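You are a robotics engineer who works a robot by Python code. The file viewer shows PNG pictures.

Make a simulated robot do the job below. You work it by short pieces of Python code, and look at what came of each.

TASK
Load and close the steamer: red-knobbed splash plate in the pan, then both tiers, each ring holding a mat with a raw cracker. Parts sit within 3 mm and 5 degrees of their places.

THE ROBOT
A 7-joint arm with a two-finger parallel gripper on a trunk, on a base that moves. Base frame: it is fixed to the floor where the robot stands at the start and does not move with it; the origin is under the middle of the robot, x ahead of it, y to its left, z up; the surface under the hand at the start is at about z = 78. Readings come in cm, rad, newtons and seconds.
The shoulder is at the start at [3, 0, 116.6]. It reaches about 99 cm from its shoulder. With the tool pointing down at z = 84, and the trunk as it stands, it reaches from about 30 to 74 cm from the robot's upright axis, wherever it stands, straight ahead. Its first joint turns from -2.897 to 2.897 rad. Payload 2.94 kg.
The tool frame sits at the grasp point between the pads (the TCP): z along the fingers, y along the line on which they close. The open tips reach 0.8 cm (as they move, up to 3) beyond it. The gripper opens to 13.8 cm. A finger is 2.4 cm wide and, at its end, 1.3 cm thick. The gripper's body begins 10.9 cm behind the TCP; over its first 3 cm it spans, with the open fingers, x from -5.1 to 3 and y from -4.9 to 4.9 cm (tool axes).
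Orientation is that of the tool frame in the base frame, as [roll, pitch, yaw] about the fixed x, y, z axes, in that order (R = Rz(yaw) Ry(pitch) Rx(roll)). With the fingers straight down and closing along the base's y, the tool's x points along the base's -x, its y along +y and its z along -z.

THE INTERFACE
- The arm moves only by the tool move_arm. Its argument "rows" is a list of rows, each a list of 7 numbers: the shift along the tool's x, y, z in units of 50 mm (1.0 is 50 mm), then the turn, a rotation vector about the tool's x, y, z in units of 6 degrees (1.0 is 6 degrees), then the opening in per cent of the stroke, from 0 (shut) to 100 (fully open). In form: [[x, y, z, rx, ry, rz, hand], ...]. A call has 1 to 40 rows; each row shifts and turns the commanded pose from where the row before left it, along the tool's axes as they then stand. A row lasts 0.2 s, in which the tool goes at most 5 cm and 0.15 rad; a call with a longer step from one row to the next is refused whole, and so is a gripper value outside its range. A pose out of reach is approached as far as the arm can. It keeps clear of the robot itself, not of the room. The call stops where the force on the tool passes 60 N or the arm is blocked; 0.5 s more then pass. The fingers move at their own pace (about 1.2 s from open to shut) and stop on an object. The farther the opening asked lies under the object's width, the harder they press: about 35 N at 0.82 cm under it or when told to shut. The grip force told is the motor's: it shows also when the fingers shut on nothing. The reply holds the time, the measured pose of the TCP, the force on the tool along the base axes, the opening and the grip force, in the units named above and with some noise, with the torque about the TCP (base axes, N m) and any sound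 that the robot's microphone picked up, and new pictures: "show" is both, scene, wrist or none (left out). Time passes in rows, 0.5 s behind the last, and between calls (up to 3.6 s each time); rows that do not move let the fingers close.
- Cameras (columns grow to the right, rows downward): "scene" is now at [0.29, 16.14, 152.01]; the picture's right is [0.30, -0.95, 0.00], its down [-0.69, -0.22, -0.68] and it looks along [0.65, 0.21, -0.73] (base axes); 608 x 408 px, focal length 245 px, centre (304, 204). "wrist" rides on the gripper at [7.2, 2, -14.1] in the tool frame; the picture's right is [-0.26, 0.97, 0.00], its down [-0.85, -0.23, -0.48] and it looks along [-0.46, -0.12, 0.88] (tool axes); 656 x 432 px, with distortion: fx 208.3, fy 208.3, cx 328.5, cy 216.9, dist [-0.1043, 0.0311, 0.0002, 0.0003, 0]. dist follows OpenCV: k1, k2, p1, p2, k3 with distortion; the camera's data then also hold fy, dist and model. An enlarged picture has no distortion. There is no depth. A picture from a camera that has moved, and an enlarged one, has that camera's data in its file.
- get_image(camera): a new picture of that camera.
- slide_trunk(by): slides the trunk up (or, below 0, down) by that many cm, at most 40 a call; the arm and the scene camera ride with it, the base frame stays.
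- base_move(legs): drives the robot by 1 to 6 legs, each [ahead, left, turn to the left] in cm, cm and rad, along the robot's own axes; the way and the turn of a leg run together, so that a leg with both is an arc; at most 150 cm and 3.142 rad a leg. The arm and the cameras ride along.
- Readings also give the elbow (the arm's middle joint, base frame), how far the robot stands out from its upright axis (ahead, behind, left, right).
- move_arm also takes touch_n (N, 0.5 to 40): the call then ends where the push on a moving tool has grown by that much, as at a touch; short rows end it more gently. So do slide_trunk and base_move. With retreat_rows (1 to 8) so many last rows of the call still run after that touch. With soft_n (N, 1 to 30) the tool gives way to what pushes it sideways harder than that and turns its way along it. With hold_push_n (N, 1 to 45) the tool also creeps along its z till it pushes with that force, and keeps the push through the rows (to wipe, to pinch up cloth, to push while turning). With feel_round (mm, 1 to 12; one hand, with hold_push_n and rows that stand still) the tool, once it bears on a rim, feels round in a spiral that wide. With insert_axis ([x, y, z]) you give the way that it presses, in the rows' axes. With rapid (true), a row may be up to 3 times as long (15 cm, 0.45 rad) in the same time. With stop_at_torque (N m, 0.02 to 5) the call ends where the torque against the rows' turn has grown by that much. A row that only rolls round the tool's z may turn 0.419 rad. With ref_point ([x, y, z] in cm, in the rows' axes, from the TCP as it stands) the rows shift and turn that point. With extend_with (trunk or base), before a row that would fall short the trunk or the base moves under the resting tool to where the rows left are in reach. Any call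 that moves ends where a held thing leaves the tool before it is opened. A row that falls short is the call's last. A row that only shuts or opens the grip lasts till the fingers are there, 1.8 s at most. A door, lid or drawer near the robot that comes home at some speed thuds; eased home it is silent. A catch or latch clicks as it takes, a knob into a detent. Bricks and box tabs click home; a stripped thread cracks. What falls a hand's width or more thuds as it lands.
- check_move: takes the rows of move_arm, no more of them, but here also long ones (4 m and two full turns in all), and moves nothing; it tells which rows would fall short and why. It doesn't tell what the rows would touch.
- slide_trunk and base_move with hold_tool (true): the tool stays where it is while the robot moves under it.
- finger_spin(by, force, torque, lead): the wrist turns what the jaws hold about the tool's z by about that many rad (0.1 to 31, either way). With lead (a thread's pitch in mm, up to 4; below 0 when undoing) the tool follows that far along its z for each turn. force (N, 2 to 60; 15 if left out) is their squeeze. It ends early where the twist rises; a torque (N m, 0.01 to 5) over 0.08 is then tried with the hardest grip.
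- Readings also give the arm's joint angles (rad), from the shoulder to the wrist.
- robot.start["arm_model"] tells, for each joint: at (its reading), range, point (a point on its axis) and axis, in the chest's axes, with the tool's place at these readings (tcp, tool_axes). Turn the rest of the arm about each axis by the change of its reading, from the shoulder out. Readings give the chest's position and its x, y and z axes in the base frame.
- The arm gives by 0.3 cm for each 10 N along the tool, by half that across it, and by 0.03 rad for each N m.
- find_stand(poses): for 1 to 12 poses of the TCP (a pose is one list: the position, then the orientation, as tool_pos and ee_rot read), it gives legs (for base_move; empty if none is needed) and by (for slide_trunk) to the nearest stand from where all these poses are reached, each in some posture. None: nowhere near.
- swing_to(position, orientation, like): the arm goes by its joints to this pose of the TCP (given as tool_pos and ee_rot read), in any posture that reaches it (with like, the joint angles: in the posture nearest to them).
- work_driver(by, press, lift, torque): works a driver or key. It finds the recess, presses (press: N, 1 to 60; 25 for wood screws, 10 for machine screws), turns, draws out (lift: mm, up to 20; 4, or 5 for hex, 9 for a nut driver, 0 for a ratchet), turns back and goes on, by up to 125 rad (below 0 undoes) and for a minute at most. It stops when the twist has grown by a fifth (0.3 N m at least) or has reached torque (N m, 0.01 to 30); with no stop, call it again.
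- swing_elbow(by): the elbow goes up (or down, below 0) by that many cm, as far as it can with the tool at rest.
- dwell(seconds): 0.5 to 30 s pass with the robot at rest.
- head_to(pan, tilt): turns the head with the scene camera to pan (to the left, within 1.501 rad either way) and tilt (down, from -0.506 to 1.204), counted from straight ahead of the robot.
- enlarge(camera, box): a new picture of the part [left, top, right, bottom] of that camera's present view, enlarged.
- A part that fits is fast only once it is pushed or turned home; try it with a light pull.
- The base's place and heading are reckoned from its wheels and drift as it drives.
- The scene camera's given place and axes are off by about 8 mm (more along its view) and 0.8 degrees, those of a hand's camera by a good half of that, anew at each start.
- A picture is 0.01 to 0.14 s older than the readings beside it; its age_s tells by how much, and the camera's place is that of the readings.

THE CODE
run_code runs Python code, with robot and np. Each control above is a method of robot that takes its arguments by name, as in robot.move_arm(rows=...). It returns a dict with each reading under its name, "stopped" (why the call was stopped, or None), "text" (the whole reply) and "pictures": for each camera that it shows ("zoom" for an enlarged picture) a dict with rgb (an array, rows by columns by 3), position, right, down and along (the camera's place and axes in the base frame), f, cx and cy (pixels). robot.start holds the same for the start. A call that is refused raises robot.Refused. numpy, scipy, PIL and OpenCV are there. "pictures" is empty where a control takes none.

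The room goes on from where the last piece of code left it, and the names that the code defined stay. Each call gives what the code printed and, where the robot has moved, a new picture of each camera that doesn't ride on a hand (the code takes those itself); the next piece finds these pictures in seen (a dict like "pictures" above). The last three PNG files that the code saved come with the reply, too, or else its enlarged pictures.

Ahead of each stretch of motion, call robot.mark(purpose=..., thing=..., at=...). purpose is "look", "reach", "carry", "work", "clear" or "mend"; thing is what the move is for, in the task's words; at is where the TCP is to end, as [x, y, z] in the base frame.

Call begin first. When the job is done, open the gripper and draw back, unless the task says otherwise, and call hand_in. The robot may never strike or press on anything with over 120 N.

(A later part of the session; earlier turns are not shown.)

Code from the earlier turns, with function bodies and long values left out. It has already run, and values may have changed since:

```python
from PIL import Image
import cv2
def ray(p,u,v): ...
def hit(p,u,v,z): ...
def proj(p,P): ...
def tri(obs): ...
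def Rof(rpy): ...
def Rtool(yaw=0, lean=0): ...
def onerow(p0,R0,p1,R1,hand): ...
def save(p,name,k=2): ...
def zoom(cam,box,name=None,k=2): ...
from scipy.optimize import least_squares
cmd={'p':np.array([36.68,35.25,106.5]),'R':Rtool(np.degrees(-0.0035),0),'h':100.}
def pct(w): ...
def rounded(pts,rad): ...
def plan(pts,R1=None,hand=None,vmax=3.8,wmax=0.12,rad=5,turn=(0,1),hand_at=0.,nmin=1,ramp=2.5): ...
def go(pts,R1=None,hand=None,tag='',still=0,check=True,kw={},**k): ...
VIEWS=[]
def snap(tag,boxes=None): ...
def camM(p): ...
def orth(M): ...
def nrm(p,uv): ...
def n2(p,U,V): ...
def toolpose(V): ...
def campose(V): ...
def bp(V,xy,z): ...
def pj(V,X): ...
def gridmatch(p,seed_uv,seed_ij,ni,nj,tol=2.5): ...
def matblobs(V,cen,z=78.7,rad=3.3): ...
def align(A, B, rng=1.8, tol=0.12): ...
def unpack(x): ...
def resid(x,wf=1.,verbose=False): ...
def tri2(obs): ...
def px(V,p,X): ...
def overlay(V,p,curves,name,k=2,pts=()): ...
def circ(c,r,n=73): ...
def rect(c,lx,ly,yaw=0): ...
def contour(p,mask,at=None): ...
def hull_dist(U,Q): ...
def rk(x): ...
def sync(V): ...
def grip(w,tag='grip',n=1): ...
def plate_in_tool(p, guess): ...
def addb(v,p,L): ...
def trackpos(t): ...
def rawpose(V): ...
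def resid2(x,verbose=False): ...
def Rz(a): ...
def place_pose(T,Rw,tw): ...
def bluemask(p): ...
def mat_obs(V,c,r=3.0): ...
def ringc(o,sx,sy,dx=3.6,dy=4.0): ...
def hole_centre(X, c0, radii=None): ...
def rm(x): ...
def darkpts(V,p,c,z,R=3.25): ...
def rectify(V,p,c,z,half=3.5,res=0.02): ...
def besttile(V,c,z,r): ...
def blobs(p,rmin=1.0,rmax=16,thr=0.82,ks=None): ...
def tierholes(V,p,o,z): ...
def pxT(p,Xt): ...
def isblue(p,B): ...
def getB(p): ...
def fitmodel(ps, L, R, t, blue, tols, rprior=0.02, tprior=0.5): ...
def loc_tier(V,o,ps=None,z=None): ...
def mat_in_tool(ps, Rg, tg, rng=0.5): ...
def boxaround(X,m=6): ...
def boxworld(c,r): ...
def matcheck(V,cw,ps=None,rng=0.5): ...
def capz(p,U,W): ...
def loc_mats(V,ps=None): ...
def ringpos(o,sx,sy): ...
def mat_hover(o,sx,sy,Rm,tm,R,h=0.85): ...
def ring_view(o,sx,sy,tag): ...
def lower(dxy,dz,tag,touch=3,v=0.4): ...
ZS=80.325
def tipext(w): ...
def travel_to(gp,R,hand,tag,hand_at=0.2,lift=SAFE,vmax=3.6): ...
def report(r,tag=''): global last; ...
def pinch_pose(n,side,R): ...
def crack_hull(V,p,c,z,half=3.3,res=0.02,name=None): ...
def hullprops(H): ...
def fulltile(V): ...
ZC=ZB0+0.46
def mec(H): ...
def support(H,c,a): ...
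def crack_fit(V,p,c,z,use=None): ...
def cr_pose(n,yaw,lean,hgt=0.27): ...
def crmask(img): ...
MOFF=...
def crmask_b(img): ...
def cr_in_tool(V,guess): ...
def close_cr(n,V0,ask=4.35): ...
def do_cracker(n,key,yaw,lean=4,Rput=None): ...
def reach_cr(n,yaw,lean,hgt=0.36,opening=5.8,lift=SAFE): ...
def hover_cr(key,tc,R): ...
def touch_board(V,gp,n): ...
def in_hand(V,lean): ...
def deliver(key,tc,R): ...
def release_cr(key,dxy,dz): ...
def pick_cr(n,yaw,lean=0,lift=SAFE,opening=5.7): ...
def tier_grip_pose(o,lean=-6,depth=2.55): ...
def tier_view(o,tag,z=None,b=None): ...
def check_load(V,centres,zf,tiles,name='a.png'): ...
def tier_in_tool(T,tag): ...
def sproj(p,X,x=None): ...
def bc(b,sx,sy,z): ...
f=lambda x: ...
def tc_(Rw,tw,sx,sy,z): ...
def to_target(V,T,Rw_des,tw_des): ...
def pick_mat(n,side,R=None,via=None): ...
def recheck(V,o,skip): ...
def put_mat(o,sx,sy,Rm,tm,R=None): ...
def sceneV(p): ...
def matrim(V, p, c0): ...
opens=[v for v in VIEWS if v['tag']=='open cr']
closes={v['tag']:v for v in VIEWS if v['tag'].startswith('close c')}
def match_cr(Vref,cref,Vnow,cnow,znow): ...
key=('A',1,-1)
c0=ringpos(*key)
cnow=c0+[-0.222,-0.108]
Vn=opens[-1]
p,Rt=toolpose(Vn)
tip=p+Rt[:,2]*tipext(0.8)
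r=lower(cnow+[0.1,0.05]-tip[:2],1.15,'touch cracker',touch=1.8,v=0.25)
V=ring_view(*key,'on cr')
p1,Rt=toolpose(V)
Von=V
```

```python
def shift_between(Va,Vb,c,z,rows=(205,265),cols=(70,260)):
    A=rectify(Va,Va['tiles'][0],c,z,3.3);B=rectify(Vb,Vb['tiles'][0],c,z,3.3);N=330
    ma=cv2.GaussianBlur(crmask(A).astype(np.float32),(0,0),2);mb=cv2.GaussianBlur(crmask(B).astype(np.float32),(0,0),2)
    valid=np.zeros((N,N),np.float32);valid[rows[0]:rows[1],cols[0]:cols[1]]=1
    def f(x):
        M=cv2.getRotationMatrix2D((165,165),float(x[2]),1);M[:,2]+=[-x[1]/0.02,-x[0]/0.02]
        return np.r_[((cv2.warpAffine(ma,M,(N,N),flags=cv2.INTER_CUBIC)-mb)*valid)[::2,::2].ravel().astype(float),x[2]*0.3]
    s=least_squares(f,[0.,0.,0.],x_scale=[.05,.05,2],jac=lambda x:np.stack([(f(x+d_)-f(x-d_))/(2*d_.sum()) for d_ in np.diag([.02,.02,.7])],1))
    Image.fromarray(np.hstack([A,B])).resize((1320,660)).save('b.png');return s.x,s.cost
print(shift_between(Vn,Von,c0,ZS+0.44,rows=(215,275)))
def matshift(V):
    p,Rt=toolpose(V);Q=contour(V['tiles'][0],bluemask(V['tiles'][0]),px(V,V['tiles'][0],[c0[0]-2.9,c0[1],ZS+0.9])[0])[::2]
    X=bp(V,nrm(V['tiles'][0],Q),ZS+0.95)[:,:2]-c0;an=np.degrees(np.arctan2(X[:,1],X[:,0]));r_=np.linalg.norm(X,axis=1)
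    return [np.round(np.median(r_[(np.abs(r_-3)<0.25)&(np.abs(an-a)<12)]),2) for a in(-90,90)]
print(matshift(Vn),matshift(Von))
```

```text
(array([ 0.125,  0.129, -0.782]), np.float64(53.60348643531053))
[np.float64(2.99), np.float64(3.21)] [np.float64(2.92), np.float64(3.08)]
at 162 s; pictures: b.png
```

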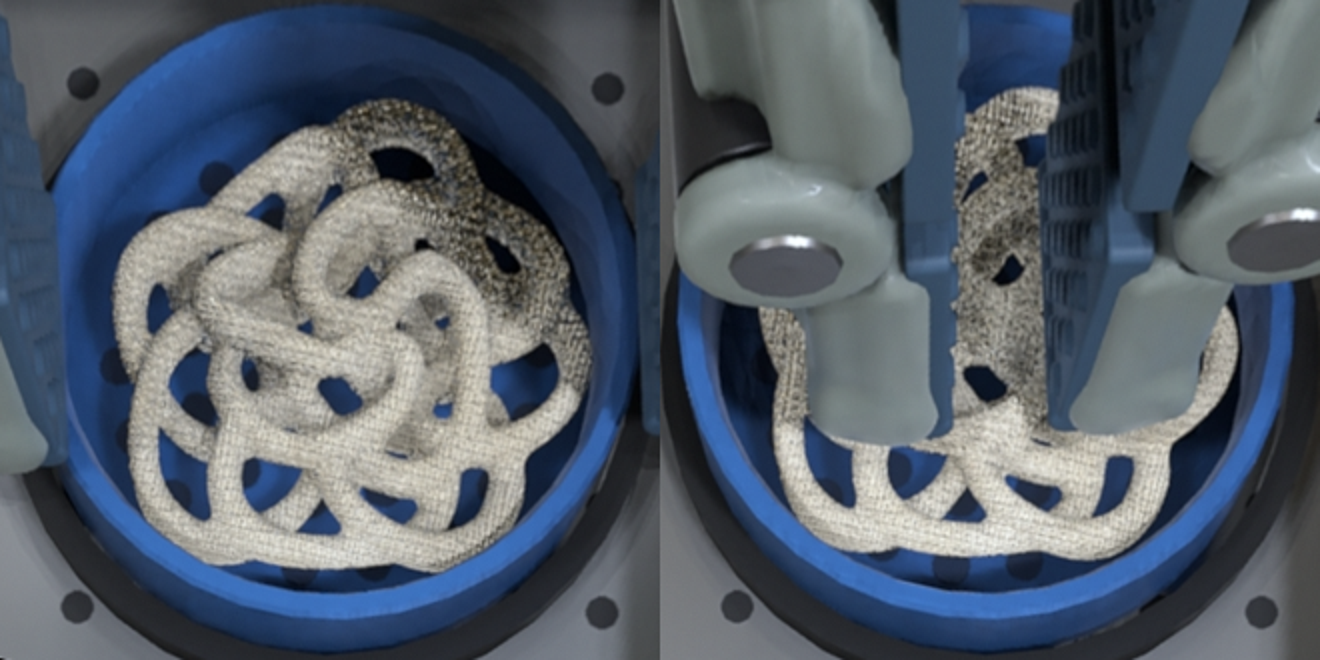

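```python
def deliver(key,tc,R):
    dxy,dz,e,tc2=hover_cr(key,tc,R)
    assert e<0.1 and np.abs(dxy).max()<0.5 and 0.25<dz<1.1 and np.abs(tc2-tc).max()<0.25
    res=release_cr(key,0.7*dxy,dz)
    assert np.linalg.norm(res)<0.2
cmd['p']=cmd['p']+[0.03,0.12,0.08]
ZRIM_REL=0.2
tc,RC=pick_cr('c3',14,0)
deliver(('A',-1,1),tc,RC)
```

```text
[to c3] t=165.2 pos=[42.63 63.12 82.35] err=[ 0.07 -0.16 -0.28] F=[-0.5, 0.1, 0.3] w=5.71 gf=0.0 j4=1.977 stop=None []
  cracker moved [-0.045 -0.044] e 0.030 move [-0.052  0.035 -0.557]
[touch] t=166.8 pos=[42.56 63.3  81.74] err=[ 0.05 -0.01 -0.13] F=[-0.6, -0.6, 0.5] w=5.71 gf=0.0 j4=1.974 stop=stopped in row 4: the force on the tool changed by as much a []
  tip over board -0.01
[close] t=167.4 pos=[42.56 63.33 81.79] err=[0.05 0.02 0.05] F=[-0.3, 0.6, 0.9] w=4.59 gf=10.0 j4=1.974 stop=None ['mean force: [-0.25, -0.16, 1.25]']
  in tool [ 0.074 -0.207  2.556] e 0.033 dr 0.01
[to mat] t=170.4 pos=[66.64 59.16 85.49] err=[0.04 0.04 0.35] F=[0.4, 0.1, -0.4] w=4.59 gf=9.7 j4=1.047 stop=None []
  tier fit n=91 e=0.28mrad  tool-cmd=[ 0.081 -0.06   0.373] rot=[ 0.  2. -2.]
  cracker in tool [-0.06  -0.004  2.556] world [66.737 59.07 ] z 82.96 k 206 e 0.144 dr 0.10
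  offset [0.157 0.17 ] height over release 1.02
Traceback (most recent call last):
  File "code76", line 10, in <module>
    deliver(('A',-1,1),tc,RC)
    ~~~~~~~^^^^^^^^^^^^^^^^^^
  File "code76", line 4, in deliver
    assert e<0.1 and np.abs(dxy).max()<0.5 and 0.25<dz<1.1 and np.abs(tc2-tc).max()<0.25
           ^^^^^^^^^^^^^^^^^^^^^^^^^^^^^^^^^^^^^^^^^^^^^^^^^^^^^^^^^^^^^^^^^^^^^^^^^^^^^
AssertionError
at 170 s; pictures: scene, a.png, b.png
```

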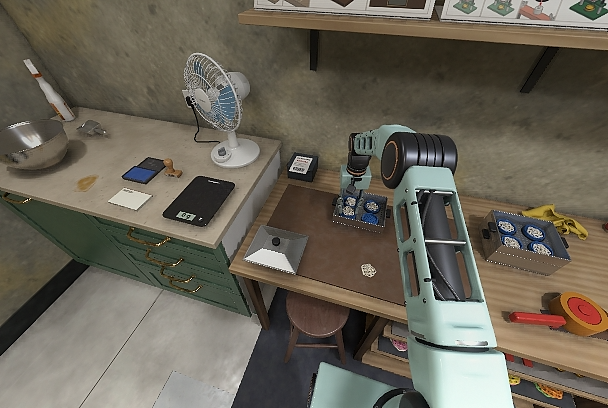

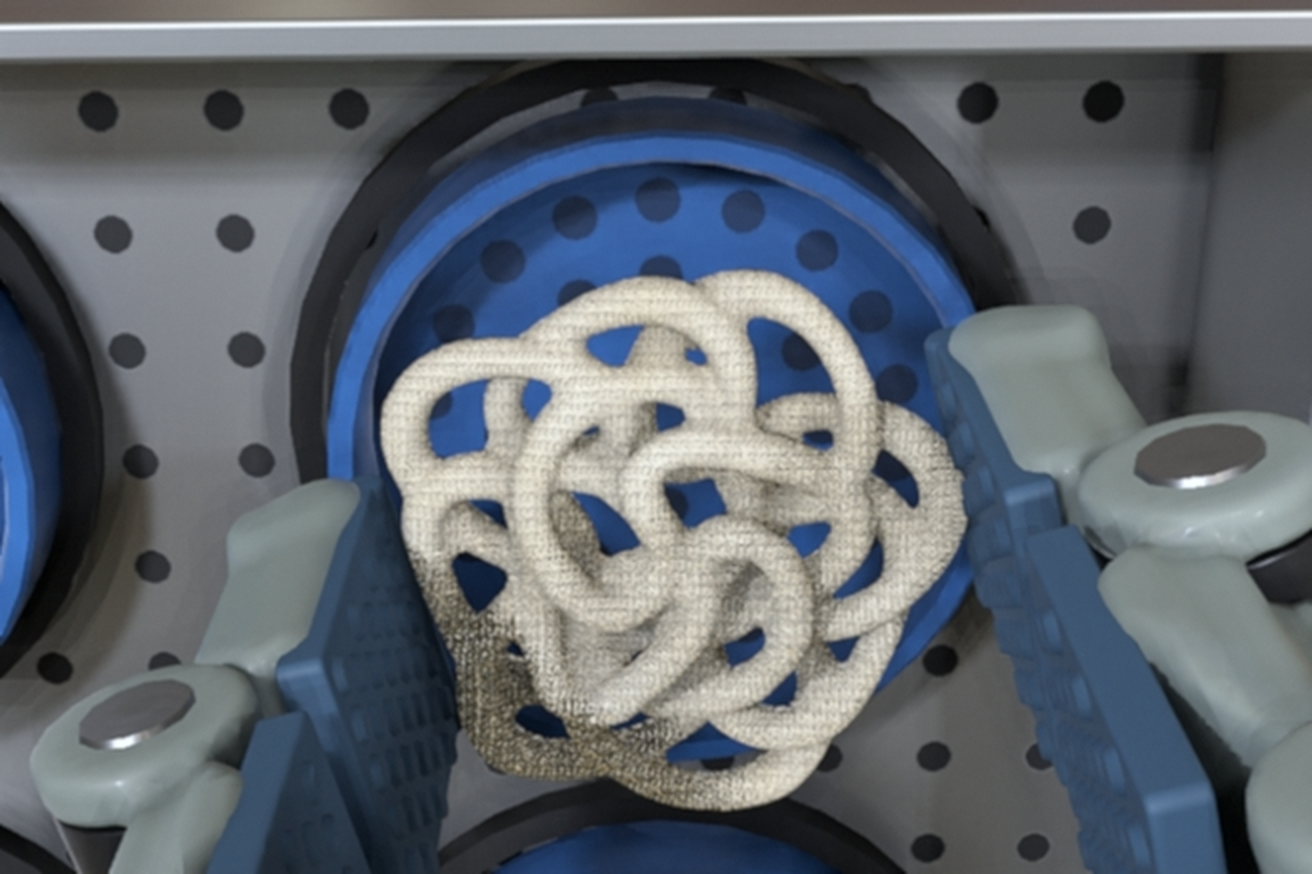

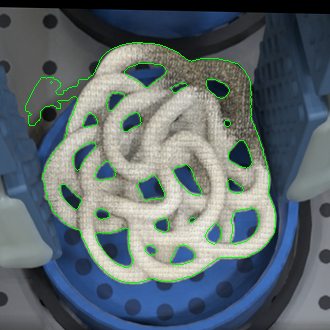

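```python
def crmask(img):
    im=cv2.GaussianBlur(img,(0,0),1.6).astype(float);r,g,b=im[...,0],im[...,1],im[...,2]
    h=img.shape[0];yy,xx=np.mgrid[:h,:h];rr=np.hypot(yy-h/2,xx-h/2)*0.02
    q=g/np.maximum(r,1);hi=np.percentile(q[rr<1.6],60)
    return (q>min(0.885,hi-0.045))&(r>=0.97*b)&(r>=0.985*g)&(g>55)&(rr<3.05)&((r>1.07*b)|(g>135))
V=VIEWS[-1];key=('A',-1,1);p,Rt=toolpose(V);t2,c,e,img=cr_in_tool(V,tc);print(tc,(p+Rt@tc))
tgt=ringpos(*key)+0.5*MOFF[key];cw=(p+Rt@(tc if e>0.08 else (tc+t2)/2))[:2];print(tgt-cw)
res=release_cr(key,0.7*(tgt-cw),1.02)
```

```text
cracker in tool [ 0.066 -0.212  2.556] world [66.665 58.837] z 82.96 k 358 e 0.029 dr -0.02
[ 0.074 -0.207  2.556] [66.656 58.84  82.958]
[-0.081  0.061]
[lower cr] t=171.5 pos=[66.56 59.12 84.37] err=[ 0.02 -0.04  0.25] F=[-0.6, -0.6, 0.9] w=4.59 gf=9.8 j4=1.049 stop=None []
[open] t=172.0 pos=[66.6  59.27 84.3 ] err=[0.06 0.11 0.18] F=[-0.2, 0.6, 1.3] w=5.38 gf=0.1 j4=1.049 stop=None ['mean force: [-0.59, -0.1, 1.43]']
  tier fit n=91 e=0.31mrad  tool-cmd=[0.009 0.024 0.225] rot=[-1. -0. -2.]
  cracker from mat centre [-0.172 -0.032] from ring [-0.107  0.008] k 356 e 0.036 dr -0.06
at 172 s; pictures: scene, c.png, b.png
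```

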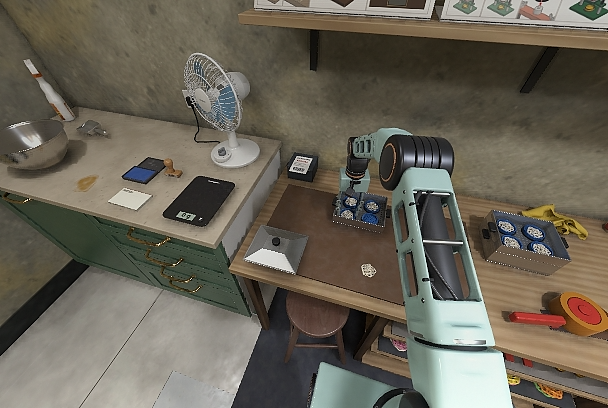

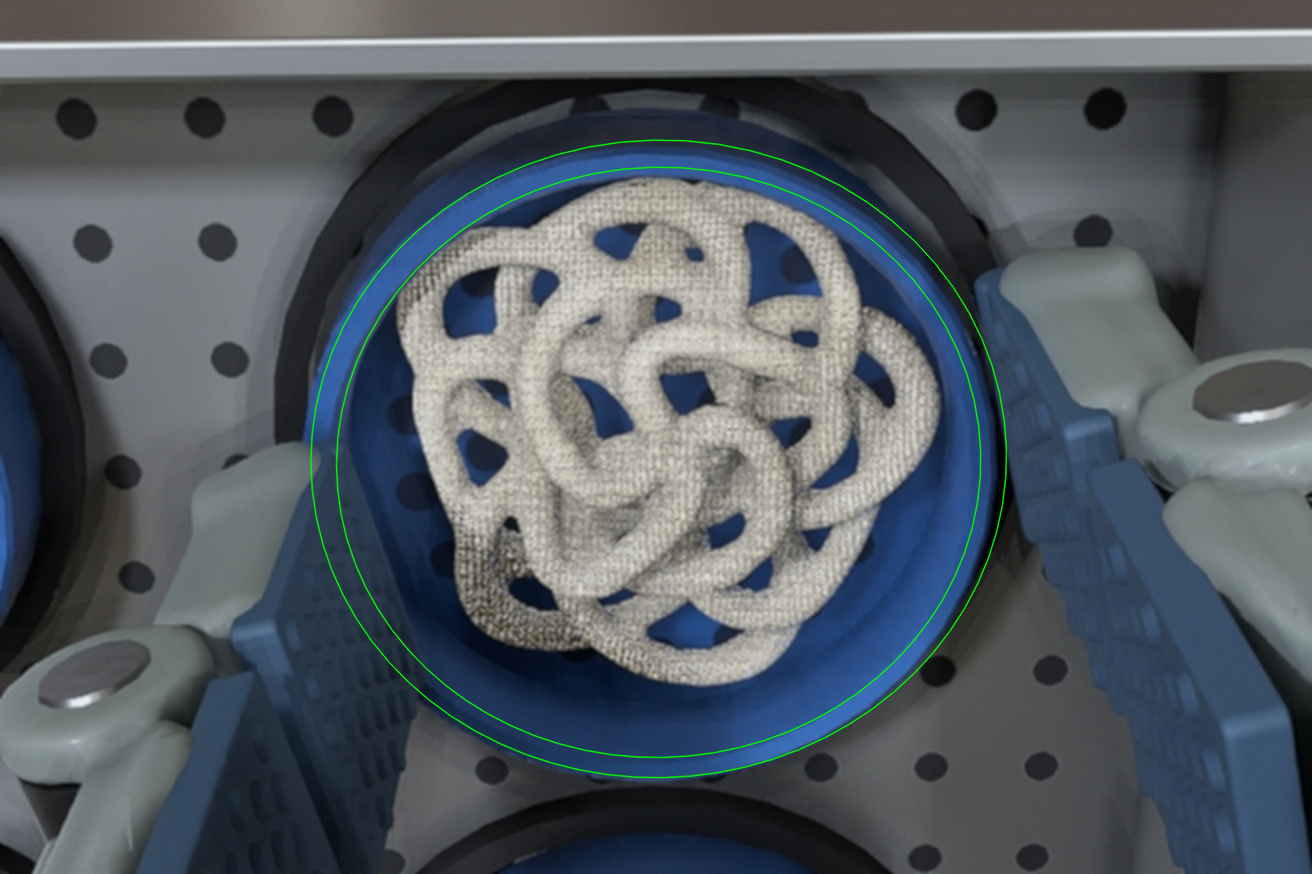

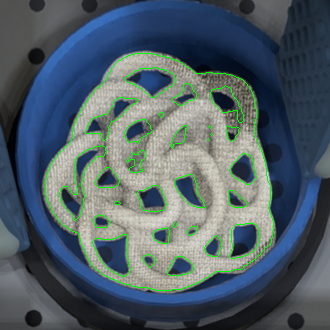

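```python
def exact(n,key,Vn):
    Vr=[v for v in VIEWS if v['tag']=='close '+n][-1];c0=ringpos(*key);m=matrim(Vn,Vn['tiles'][0],c0)
    pr,Rr=toolpose(Vr);g=pr+Rr[:,2]*((pr[2]-ZC)/-Rr[2,2])
    c,a,cost=match_cr(Vr,g[:2],Vn,c0,ZS+0.44)
    print(n,key,'cracker-ring',c-c0,'turn %.0f cost %.0f'%(a,cost),'mat-ring',m[0]-c0,m[1:],'cracker-mat',c-m[0],'|%.2f|'%np.linalg.norm(c-m[0]));return c,m[0]
Vn=VIEWS[-1];cn,mn=exact('c3',key,Vn)
overlay(Vn,Vn['tiles'][0],[circ([*mn,ZS+0.95],2.98),circ([*mn,ZS+0.95],2.76)],'c.png')
```

```text
c3 ('A', -1, 1) cracker-ring [-0.158 -0.009] turn -3 cost 412 mat-ring [ 0.108 -0.029] (np.int64(158), np.float64(0.007467007195519404)) cracker-mat [-0.266  0.02 ] |0.27|
at 172 s; pictures: c.png
```

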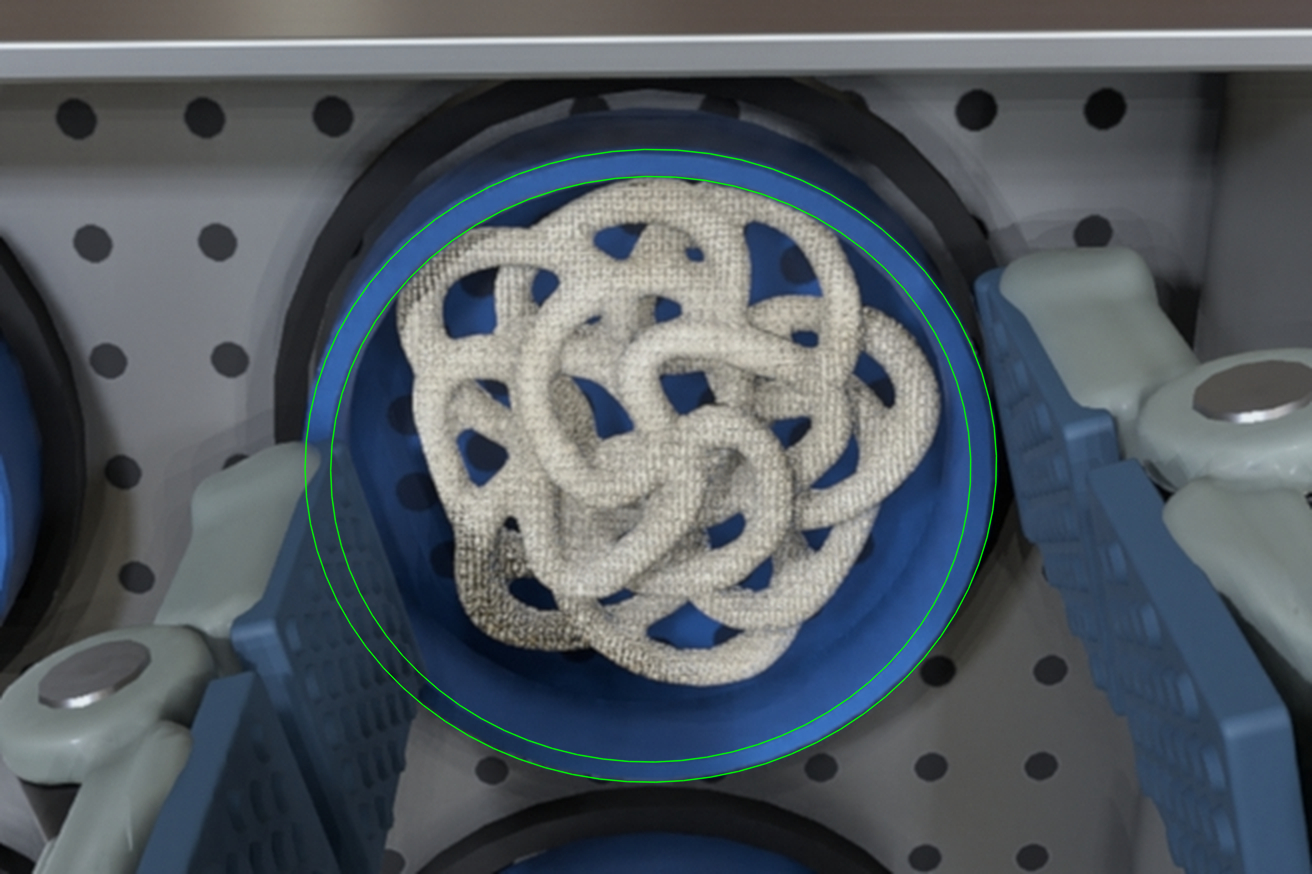

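```python
p,Rt=toolpose(Vn);c0=ringpos(*key)
robot.mark(purpose='mend',thing='raw cracker',at=[float(x) for x in np.r_[cn+[0.22,0],84.6]])
p0=cmd['p'].copy();dxy=cn-p[:2]
r=go([p0+[0,0,0.45],p0+[dxy[0],dxy[1],0.5]],None,pct(0.8),tag='narrow',vmax=0.25,hand_at=0.3,still=3,rad=0.1,ramp=1)
r=lower([0,0],0.75,'touch cracker',touch=1.8,v=0.2)
Va=ring_view(*key,'on cr');p1,Rt=toolpose(Va);print('tip',(p1+Rt[:,2]*tipext(0.8)));print(shift_between(Vn,Va,c0,ZS+0.44,rows=(215,275)));save(Va['tiles'][0],'a.png')
```

```text
[narrow] t=173.7 pos=[66.32 58.91 84.91] err=[-0.06  0.06  0.29] F=[1.0, -0.2, 0.8] w=0.79 gf=0.2 j4=1.066 stop=None ['mean force: [-0.12, -0.3, -0.02]']
[touch cracker] t=175.1 pos=[66.48 58.75 84.44] err=[ 0.1  -0.1   0.57] F=[-0.8, 0.1, -0.3] w=0.79 gf=0.1 j4=1.066 stop=stopped in row 5: the force on the tool changed by as much a []
  tier fit n=108 e=0.27mrad  tool-cmd=[ 0.038 -0.041  0.064] rot=[-1.  0. -2.]
tip [66.417 58.804 81.717]
(array([-0.006,  0.003,  0.224]), np.float64(65.6029197038369))
at 175 s; pictures: scene, b.png, a.png
```

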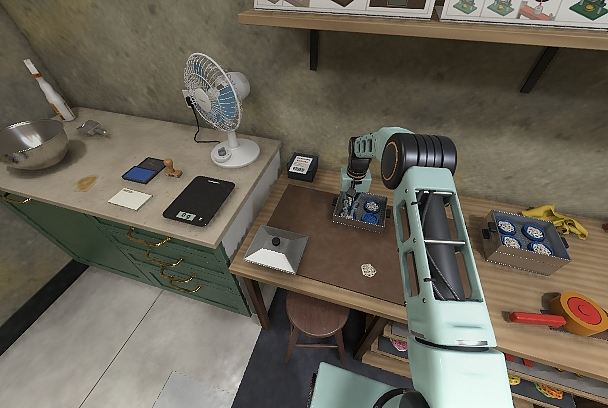

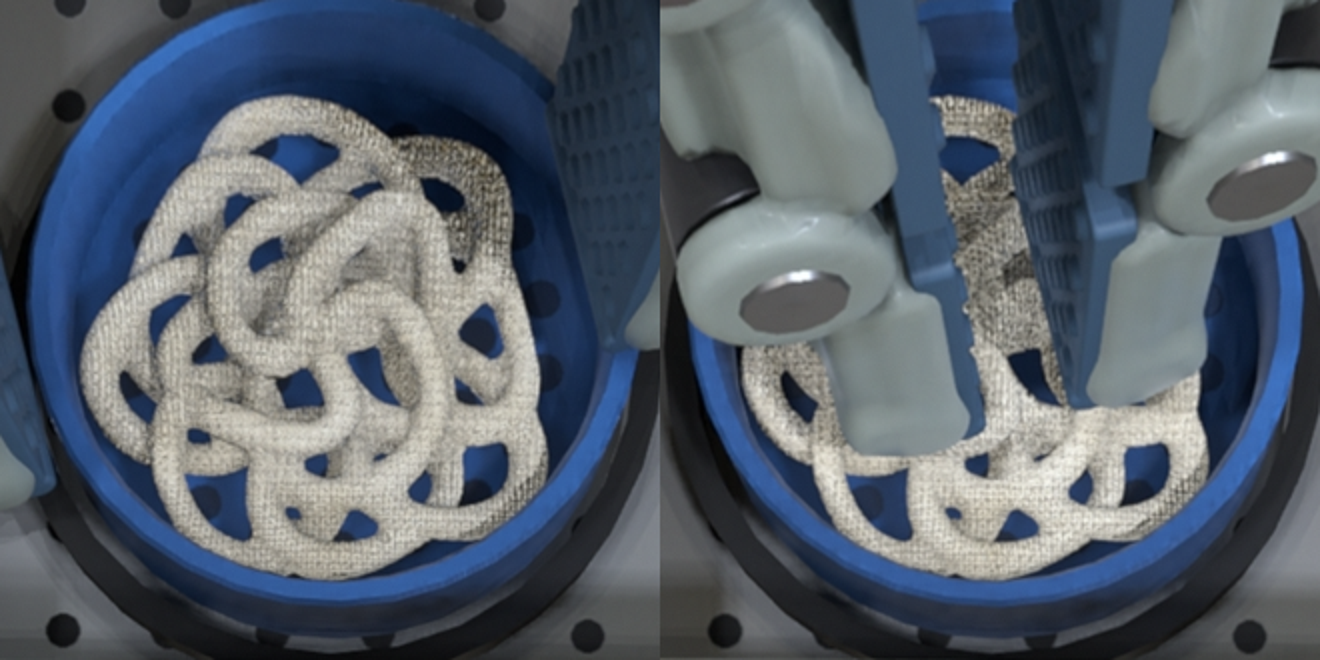

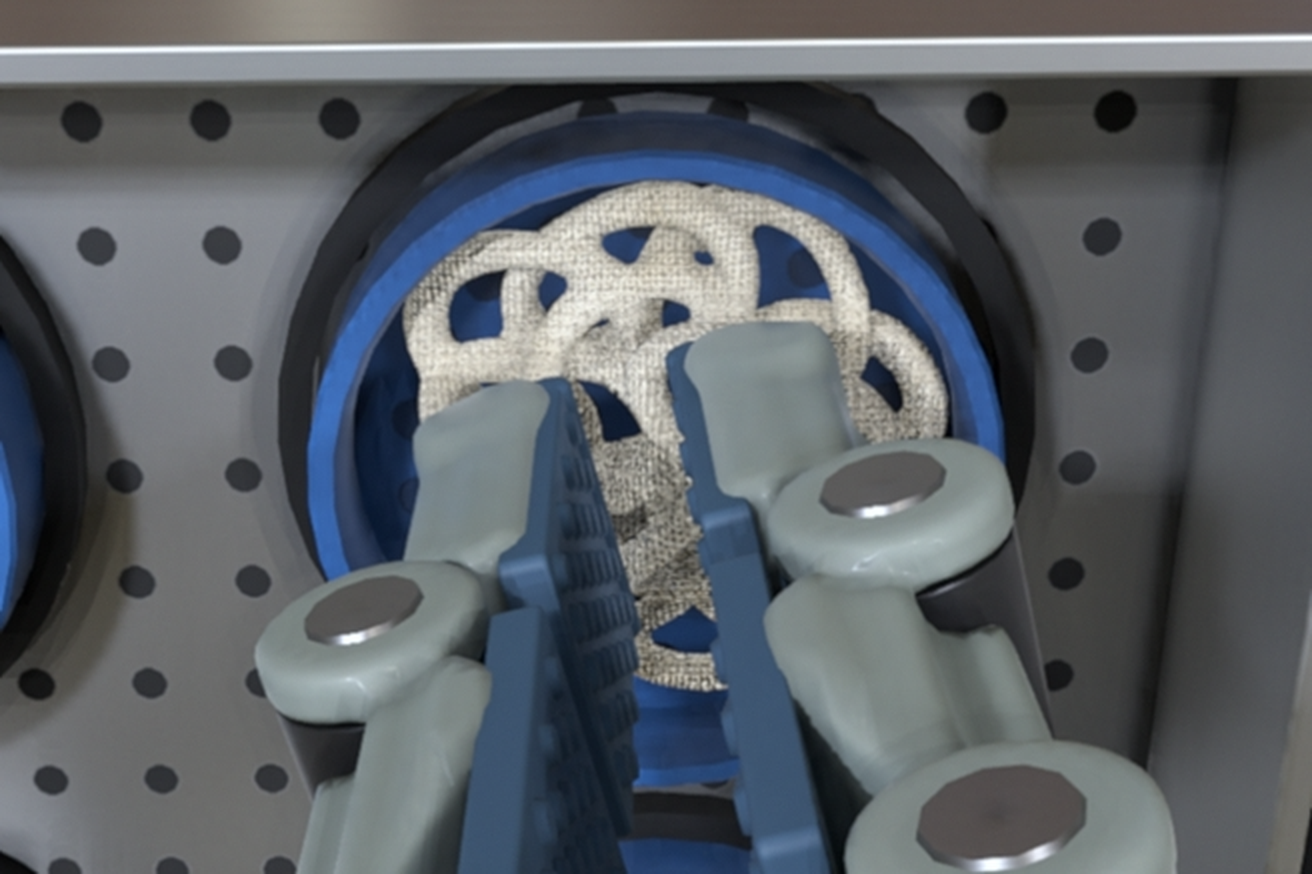

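```python
p0=cmd['p'].copy()
r=go([p0+[0.02,0,-0.06],p0+[0.22,0,-0.06]],tag='slide',vmax=0.12,rad=0.02,ramp=1)
Vb=ring_view(*key,'slid');sh,cost=shift_between(Vn,Vb,c0,ZS+0.44,rows=(215,275));print(sh,cost,'cracker-mat',cn+sh[:2]-mn,'cracker-ring',cn+sh[:2]-c0);save(Vb['tiles'][0],'a.png')
```

```text
[slide] t=176.2 pos=[66.84 58.85 84.43] err=[0.24 0.   0.05] F=[-0.6, -0.8, 2.1] w=0.79 gf=0.1 j4=1.045 stop=None []
  tier fit n=111 e=0.25mrad  tool-cmd=[0.111 0.043 0.126] rot=[-1.  0. -2.]
[0.265 0.089 0.206] 34.64717505058919 cracker-mat [-0.001  0.109] cracker-ring [0.107 0.08 ]
at 176 s; pictures: scene, b.png, a.png
```

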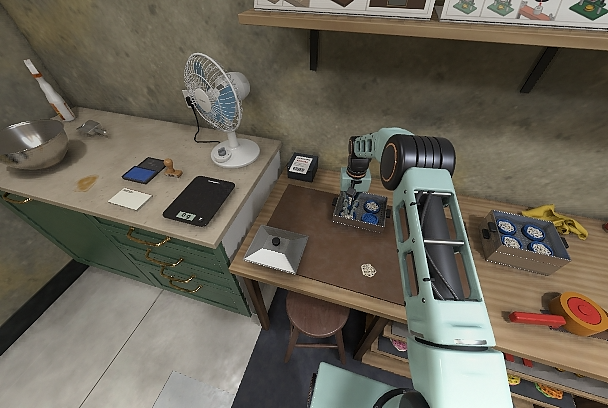

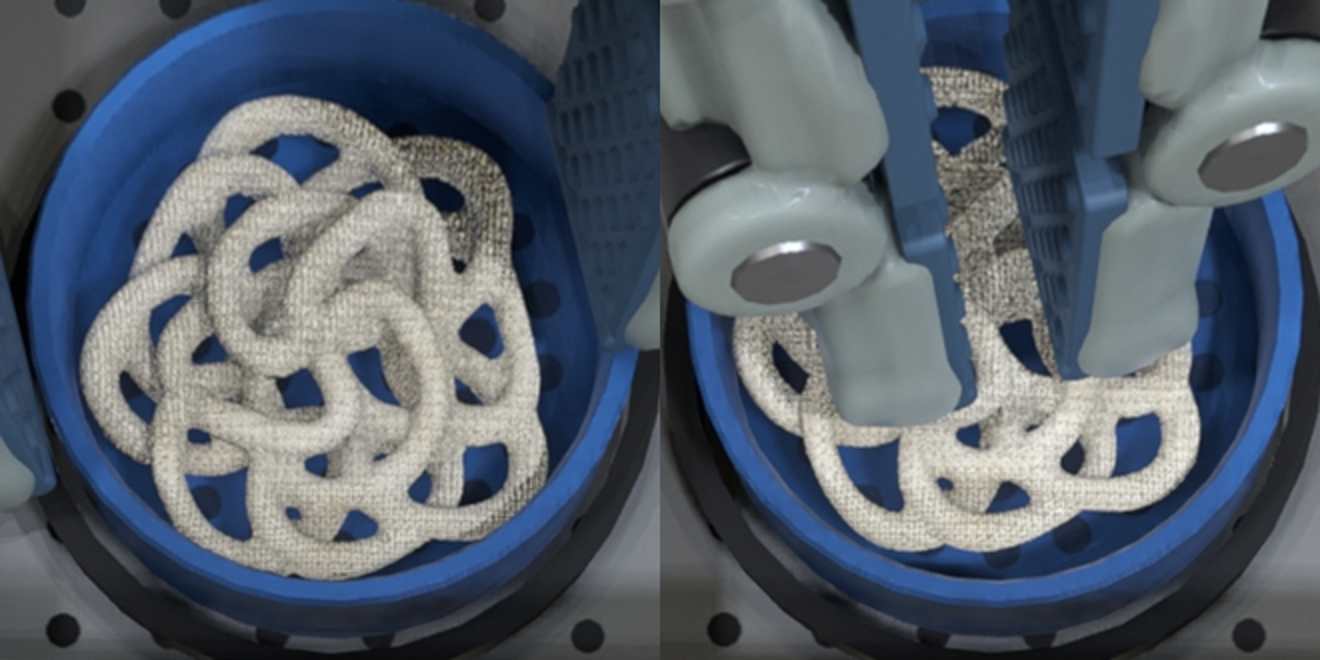

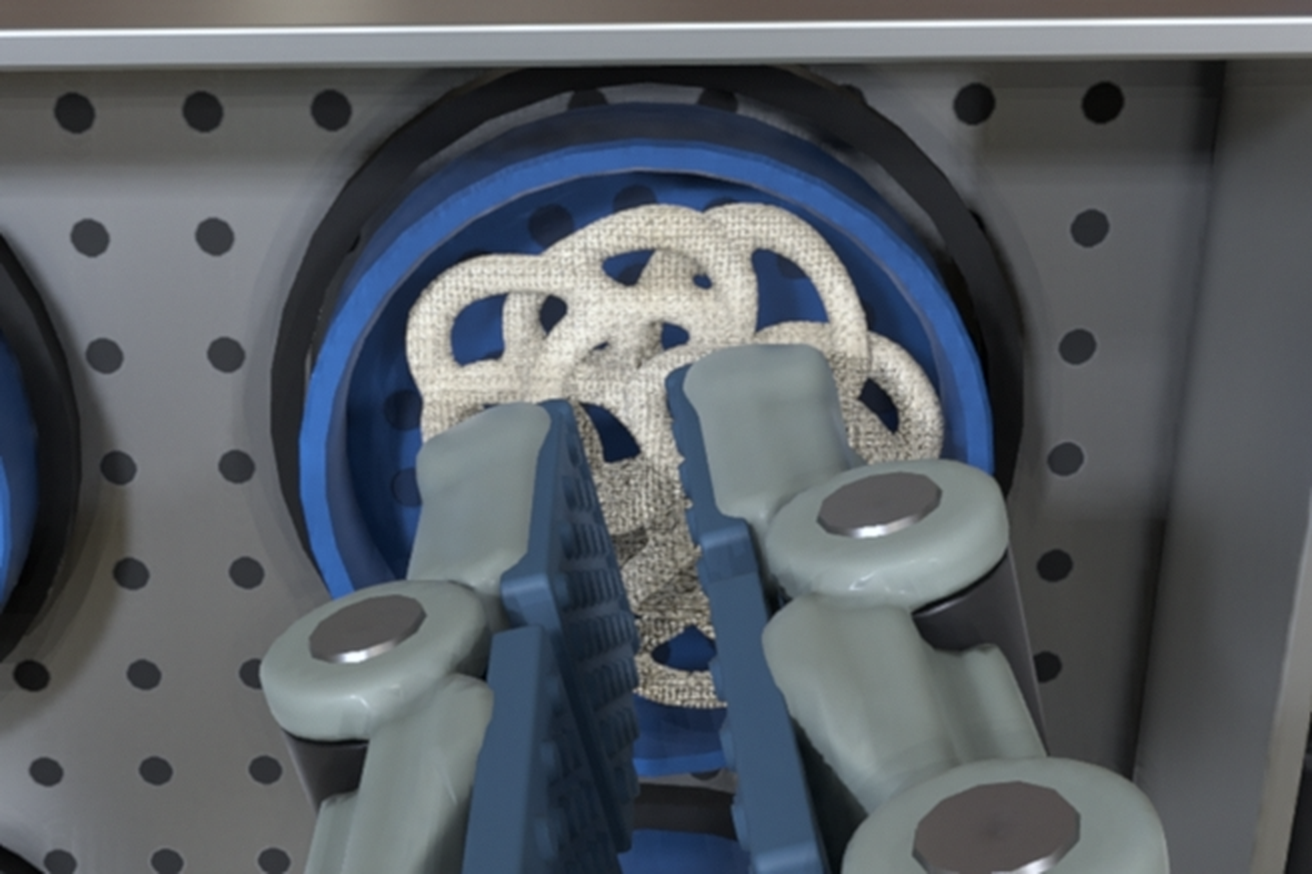

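```python
key=('A',-1,-1)
tc,RC=pick_cr('c4',16,0)
MOFF[key]=np.array([0.081,0.03]);keep=MOFF[key].copy();MOFF[key]=2*(keep+[0.04,0.0])
dxy,dz,e,tc2=hover_cr(key,tc,RC);tgt=ringpos(*key)+0.5*MOFF[key];MOFF[key]=keep
V=VIEWS[-1];p,Rt=toolpose(V);tcu=tc if e>0.08 else (tc+tc2)/2;dxy=tgt-(p+Rt@tcu)[:2];print(dxy,dz)
assert np.abs(dxy).max()<0.5 and 0.25<dz<1.15
r=lower(0.75*dxy,dz-0.05,'lower cr',touch=2.5,v=0.4)
V=ring_view(*key,'low cr');p,Rt=toolpose(V);err=tgt-(p+Rt@tcu)[:2];print('left',err)
if np.linalg.norm(err)>0.14: go([cmd['p']+np.r_[0.7*err,0]],tag='trim')
robot.mark(purpose='clear',thing='raw cracker',at=[float(cmd['p'][0]),float(cmd['p'][1]),89.0])
grip(5.3,'open')
Vn=ring_view(*key,'open cr');cn,mn=exact('c4',key,Vn)
overlay(Vn,Vn['tiles'][0],[circ([*mn,ZS+0.95],2.98),circ([*mn,ZS+0.95],2.76)],'c.png')
```

```text
[to c4] t=179.0 pos=[45.8  48.35 82.59] err=[ 0.02  0.26 -0.04] F=[0.3, -0.1, -0.2] w=5.72 gf=0.1 j4=2.056 stop=None []
  cracker moved [-0.019 -0.12 ] e 0.042 move [-0.038 -0.243 -0.701]
[touch] t=180.6 pos=[45.74 47.93 81.78] err=[-0.    0.08  0.06] F=[0.8, -0.6, 0.5] w=5.72 gf=0.2 j4=2.056 stop=stopped in row 4: the force on the tool changed by as much a []
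  tip over board 0.03
[close] t=181.1 pos=[45.74 47.97 81.83] err=[-0.    0.12  0.05] F=[-0.9, 1.2, 1.4] w=4.71 gf=6.6 j4=2.056 stop=None ['mean force: [0.2, 0.7, 0.65]']
  in tool [0.062 0.096 2.556] e 0.049 dr 0.01
[to mat] t=184.0 pos=[66.66 50.24 84.74] err=[ 0.   0.  -0.4] F=[-0.2, -0.1, -0.8] w=4.71 gf=6.4 j4=1.175 stop=None []
  tier fit n=92 e=0.22mrad  tool-cmd=[-0.043 -0.047 -0.339] rot=[-2. -0. -1.]
  cracker in tool [0.057 0.075 2.556] world [66.542 50.241] z 82.25 k 40 e 0.055 dr -0.03
  offset [-0.032 -0.07 ] height over release 0.31
[0.037 0.06 ] 0.31116313726491285
[lower cr] t=184.5 pos=[66.86 50.17 84.62] err=[ 0.17 -0.11 -0.26] F=[0.4, 0.4, -0.5] w=4.71 gf=6.6 j4=1.169 stop=None []
  tier fit n=91 e=0.29mrad  tool-cmd=[ 0.056 -0.068 -0.102] rot=[-1. -1. -2.]
left [-0.092  0.036]
[open] t=185.1 pos=[66.85 50.18 84.63] err=[ 0.16 -0.1  -0.25] F=[0.0, 0.6, -0.5] w=5.32 gf=0.1 j4=1.169 stop=None ['mean force: [-0.35, 0.04, 0.06]']
  tier fit n=96 e=0.27mrad  tool-cmd=[ 0.057 -0.059 -0.097] rot=[-1. -1. -2.]
c4 ('A', -1, -1) cracker-ring [0.372 0.033] turn -1 cost 386 mat-ring [0.099 0.04 ] (np.int64(226), np.float64(0.011795514813062846)) cracker-mat [ 0.274 -0.007] |0.27|
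at 185 s; pictures: scene, a.png, b.png, c.png
```

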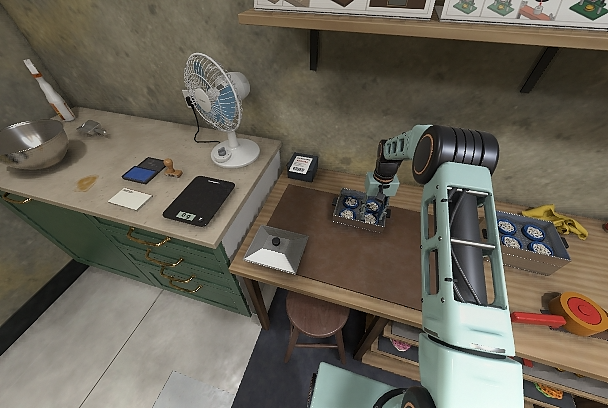

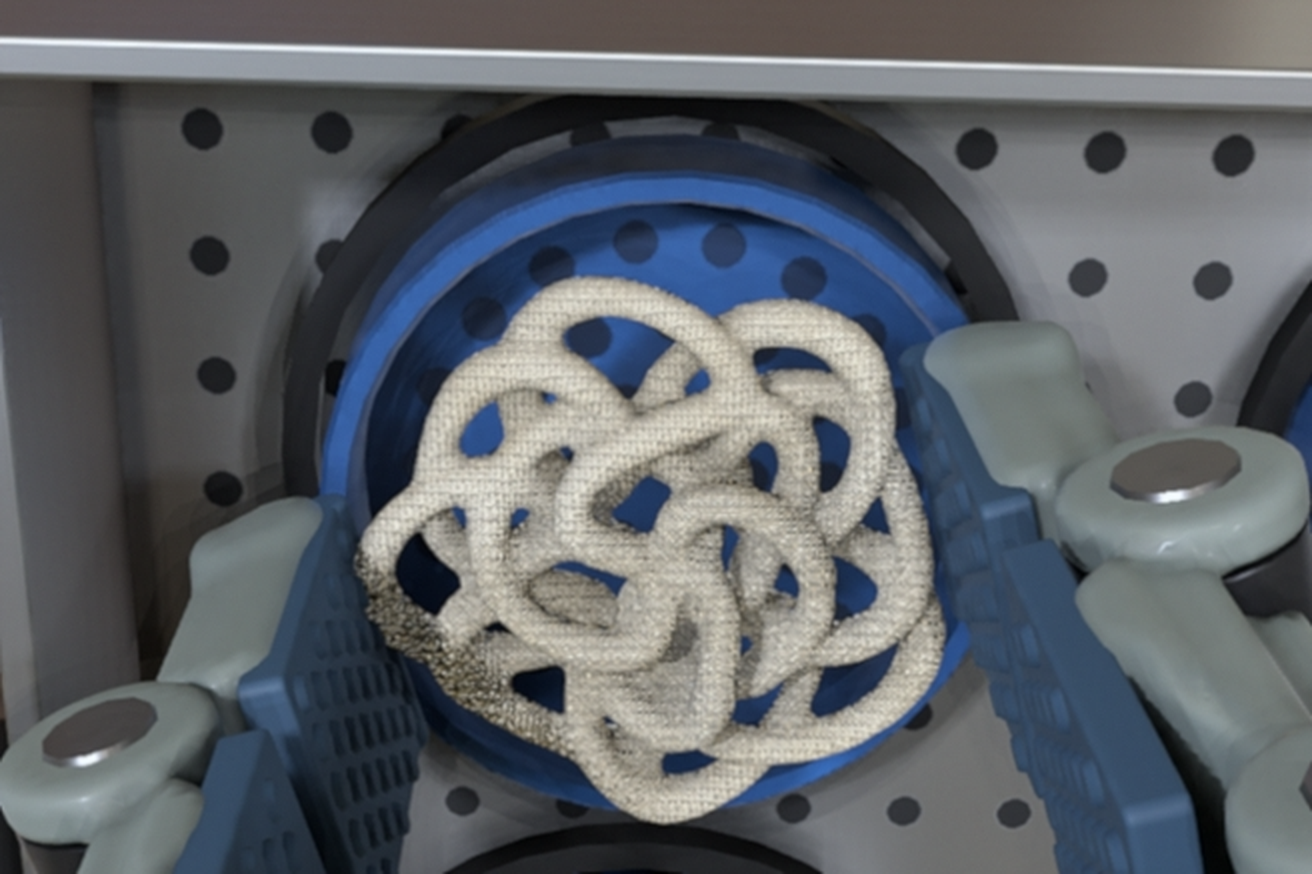

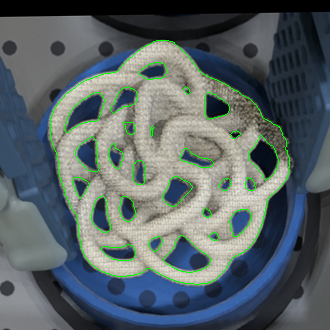

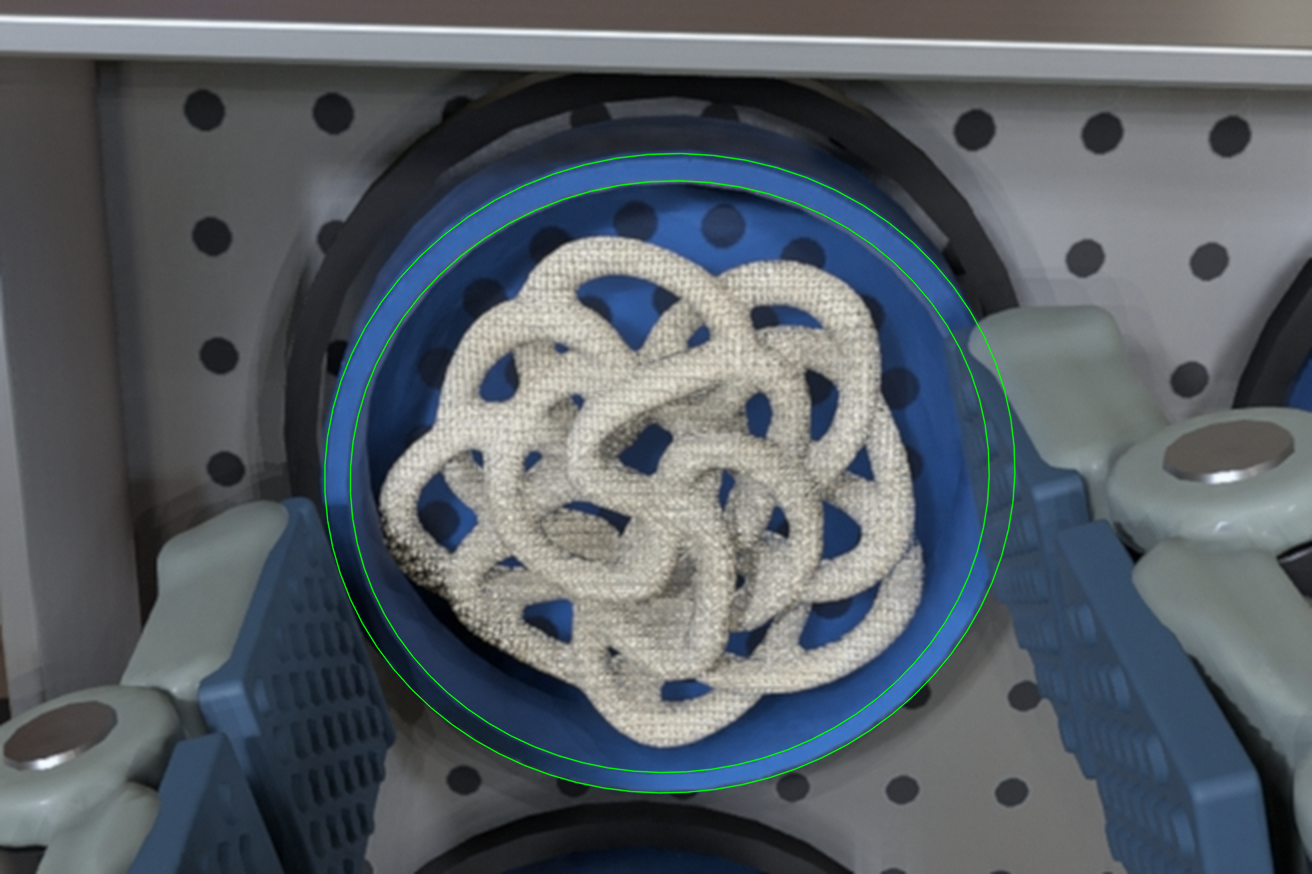

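```python
def affine_cr(n,Vn,cn):
    Vr=[v for v in VIEWS if v['tag']=='close '+n][-1];pr,Rr=toolpose(Vr);g=pr+Rr[:,2]*((pr[2]-ZC)/-Rr[2,2])
    c0_,k0,e,dr,_=crack_fit(Vr,Vr['tiles'][0],g[:2],ZC)
    A=rectify(Vr,Vr['tiles'][0],c0_,ZC,3.3);B=rectify(Vn,Vn['tiles'][0],cn,ZS+0.44,3.3)
    ma=cv2.GaussianBlur(crmask(A).astype(np.float32),(0,0),2.5);mb=cv2.GaussianBlur(crmask(B).astype(np.float32),(0,0),2.5)
    M=np.eye(2,3,dtype=np.float32);cc,M=cv2.findTransformECC(ma,mb,M,cv2.MOTION_AFFINE,(3,200,1e-6),None,1);return cc,M[:,:2],np.linalg.svd(M[:,:2])[1]
for n,Vo,k_ in zip(('c6','c7','c8','c5','c2','c3','c4'),[v for i,v in enumerate([v for v in VIEWS if v['tag']=='open cr']) if i!=4],[('B',1,1),('B',1,-1),('B',-1,-1),('B',-1,1),('A',1,-1),('A',-1,1),('A',-1,-1)]):
    try: print(n,affine_cr(n,Vo,cn if n=='c4' else ringpos(*k_)))
    except Exception as ex: print(n,'fail')
p,Rt=toolpose(Vn);c0=ringpos(*key)
robot.mark(purpose='mend',thing='raw cracker',at=[float(x) for x in np.r_[mn,84.5]])
p0=cmd['p'].copy();dxy=cn-p[:2]
r=go([p0+[0,0,0.45],p0+[dxy[0]-0.05,dxy[1],0.5]],None,pct(0.8),tag='narrow',vmax=0.25,hand_at=0.3,still=3,rad=0.1,ramp=1)
r=lower([0,0],1.05,'touch cracker',touch=1.8,v=0.2)
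Va=ring_view(*key,'on cr');p1,Rt=toolpose(Va);print('tip',(p1+Rt[:,2]*tipext(0.8)));sh,cost=shift_between(Vn,Va,c0,ZS+0.44,rows=(205,265));print(sh,cost)
if r['stopped']:
    d_=0.75*(mn-[0.03,0.01]-cn-sh[:2]);p0=cmd['p'].copy()
    r=go([p0+[0.1*d_[0],0.1*d_[1],-0.06],p0+[d_[0],d_[1],-0.06]],tag='slide',vmax=0.12,rad=0.02,ramp=1)
    Vb=ring_view(*key,'slid');sh,cost=shift_between(Vn,Vb,c0,ZS+0.44,rows=(205,265));print(sh,cost,'cracker-ring',cn+sh[:2]-c0);overlay(Vb,Vb['tiles'][0],[circ([*mn,ZS+0.95],2.98)],'a.png')
```

```text
c6 (0.9545904136972068, array([[ 1.004, -0.003],
       [ 0.004,  1.003]], dtype=float32), array([1.005, 1.002], dtype=float32))
c7 (0.9473988088252193, array([[ 1.003,  0.085],
       [-0.086,  0.98 ]], dtype=float32), array([1.007, 0.984], dtype=float32))
c8 (0.9420041754868017, array([[ 0.994,  0.084],
       [-0.081,  0.992]], dtype=float32), array([0.998, 0.994], dtype=float32))
c5 (0.9502485694414614, array([[ 1.   ,  0.082],
       [-0.102,  0.984]], dtype=float32), array([1.009, 0.984], dtype=float32))
c2 (0.9454156468195373, array([[ 0.993,  0.069],
       [-0.084,  0.994]], dtype=float32), array([1.004, 0.989], dtype=float32))
c3 (0.9355868828377771, array([[ 0.997, -0.055],
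       [ 0.054,  0.99 ]], dtype=float32), array([0.998, 0.992], dtype=float32))
c4 (0.9487671021019495, array([[ 0.999, -0.017],
       [ 0.013,  0.998]], dtype=float32), array([1.001, 0.997], dtype=float32))
[narrow] t=186.6 pos=[66.69 50.26 85.43] err=[-0.03 -0.11  0.05] F=[0.0, 0.9, -0.1] w=0.71 gf=0.1 j4=1.173 stop=None ['mean force: [-0.15, -0.11, 0.18]']
[touch cracker] t=188.6 pos=[66.76 50.45 84.47] err=[0.04 0.08 0.14] F=[0.7, -0.1, -0.8] w=0.71 gf=0.1 j4=1.169 stop=stopped in row 7: the force on the tool changed by as much a []
  tier fit n=98 e=0.27mrad  tool-cmd=[-0.044  0.094  0.027] rot=[-1. -2. -1.]
tip [66.679 50.463 81.71 ]
[-0.024  0.001  0.286] 16.756274052707678
[slide] t=189.5 pos=[66.49 50.39 84.55] err=[-0.02  0.02  0.14] F=[1.0, 0.5, 2.9] w=0.69 gf=0.1 j4=1.182 stop=None []
  tier fit n=95 e=0.23mrad  tool-cmd=[-0.04   0.055  0.084] rot=[-0. -2. -1.]
[-0.238 -0.043  0.581] 66.91342189471395 cracker-ring [ 0.135 -0.01 ]
at 190 s; pictures: scene, b.png, a.png
```

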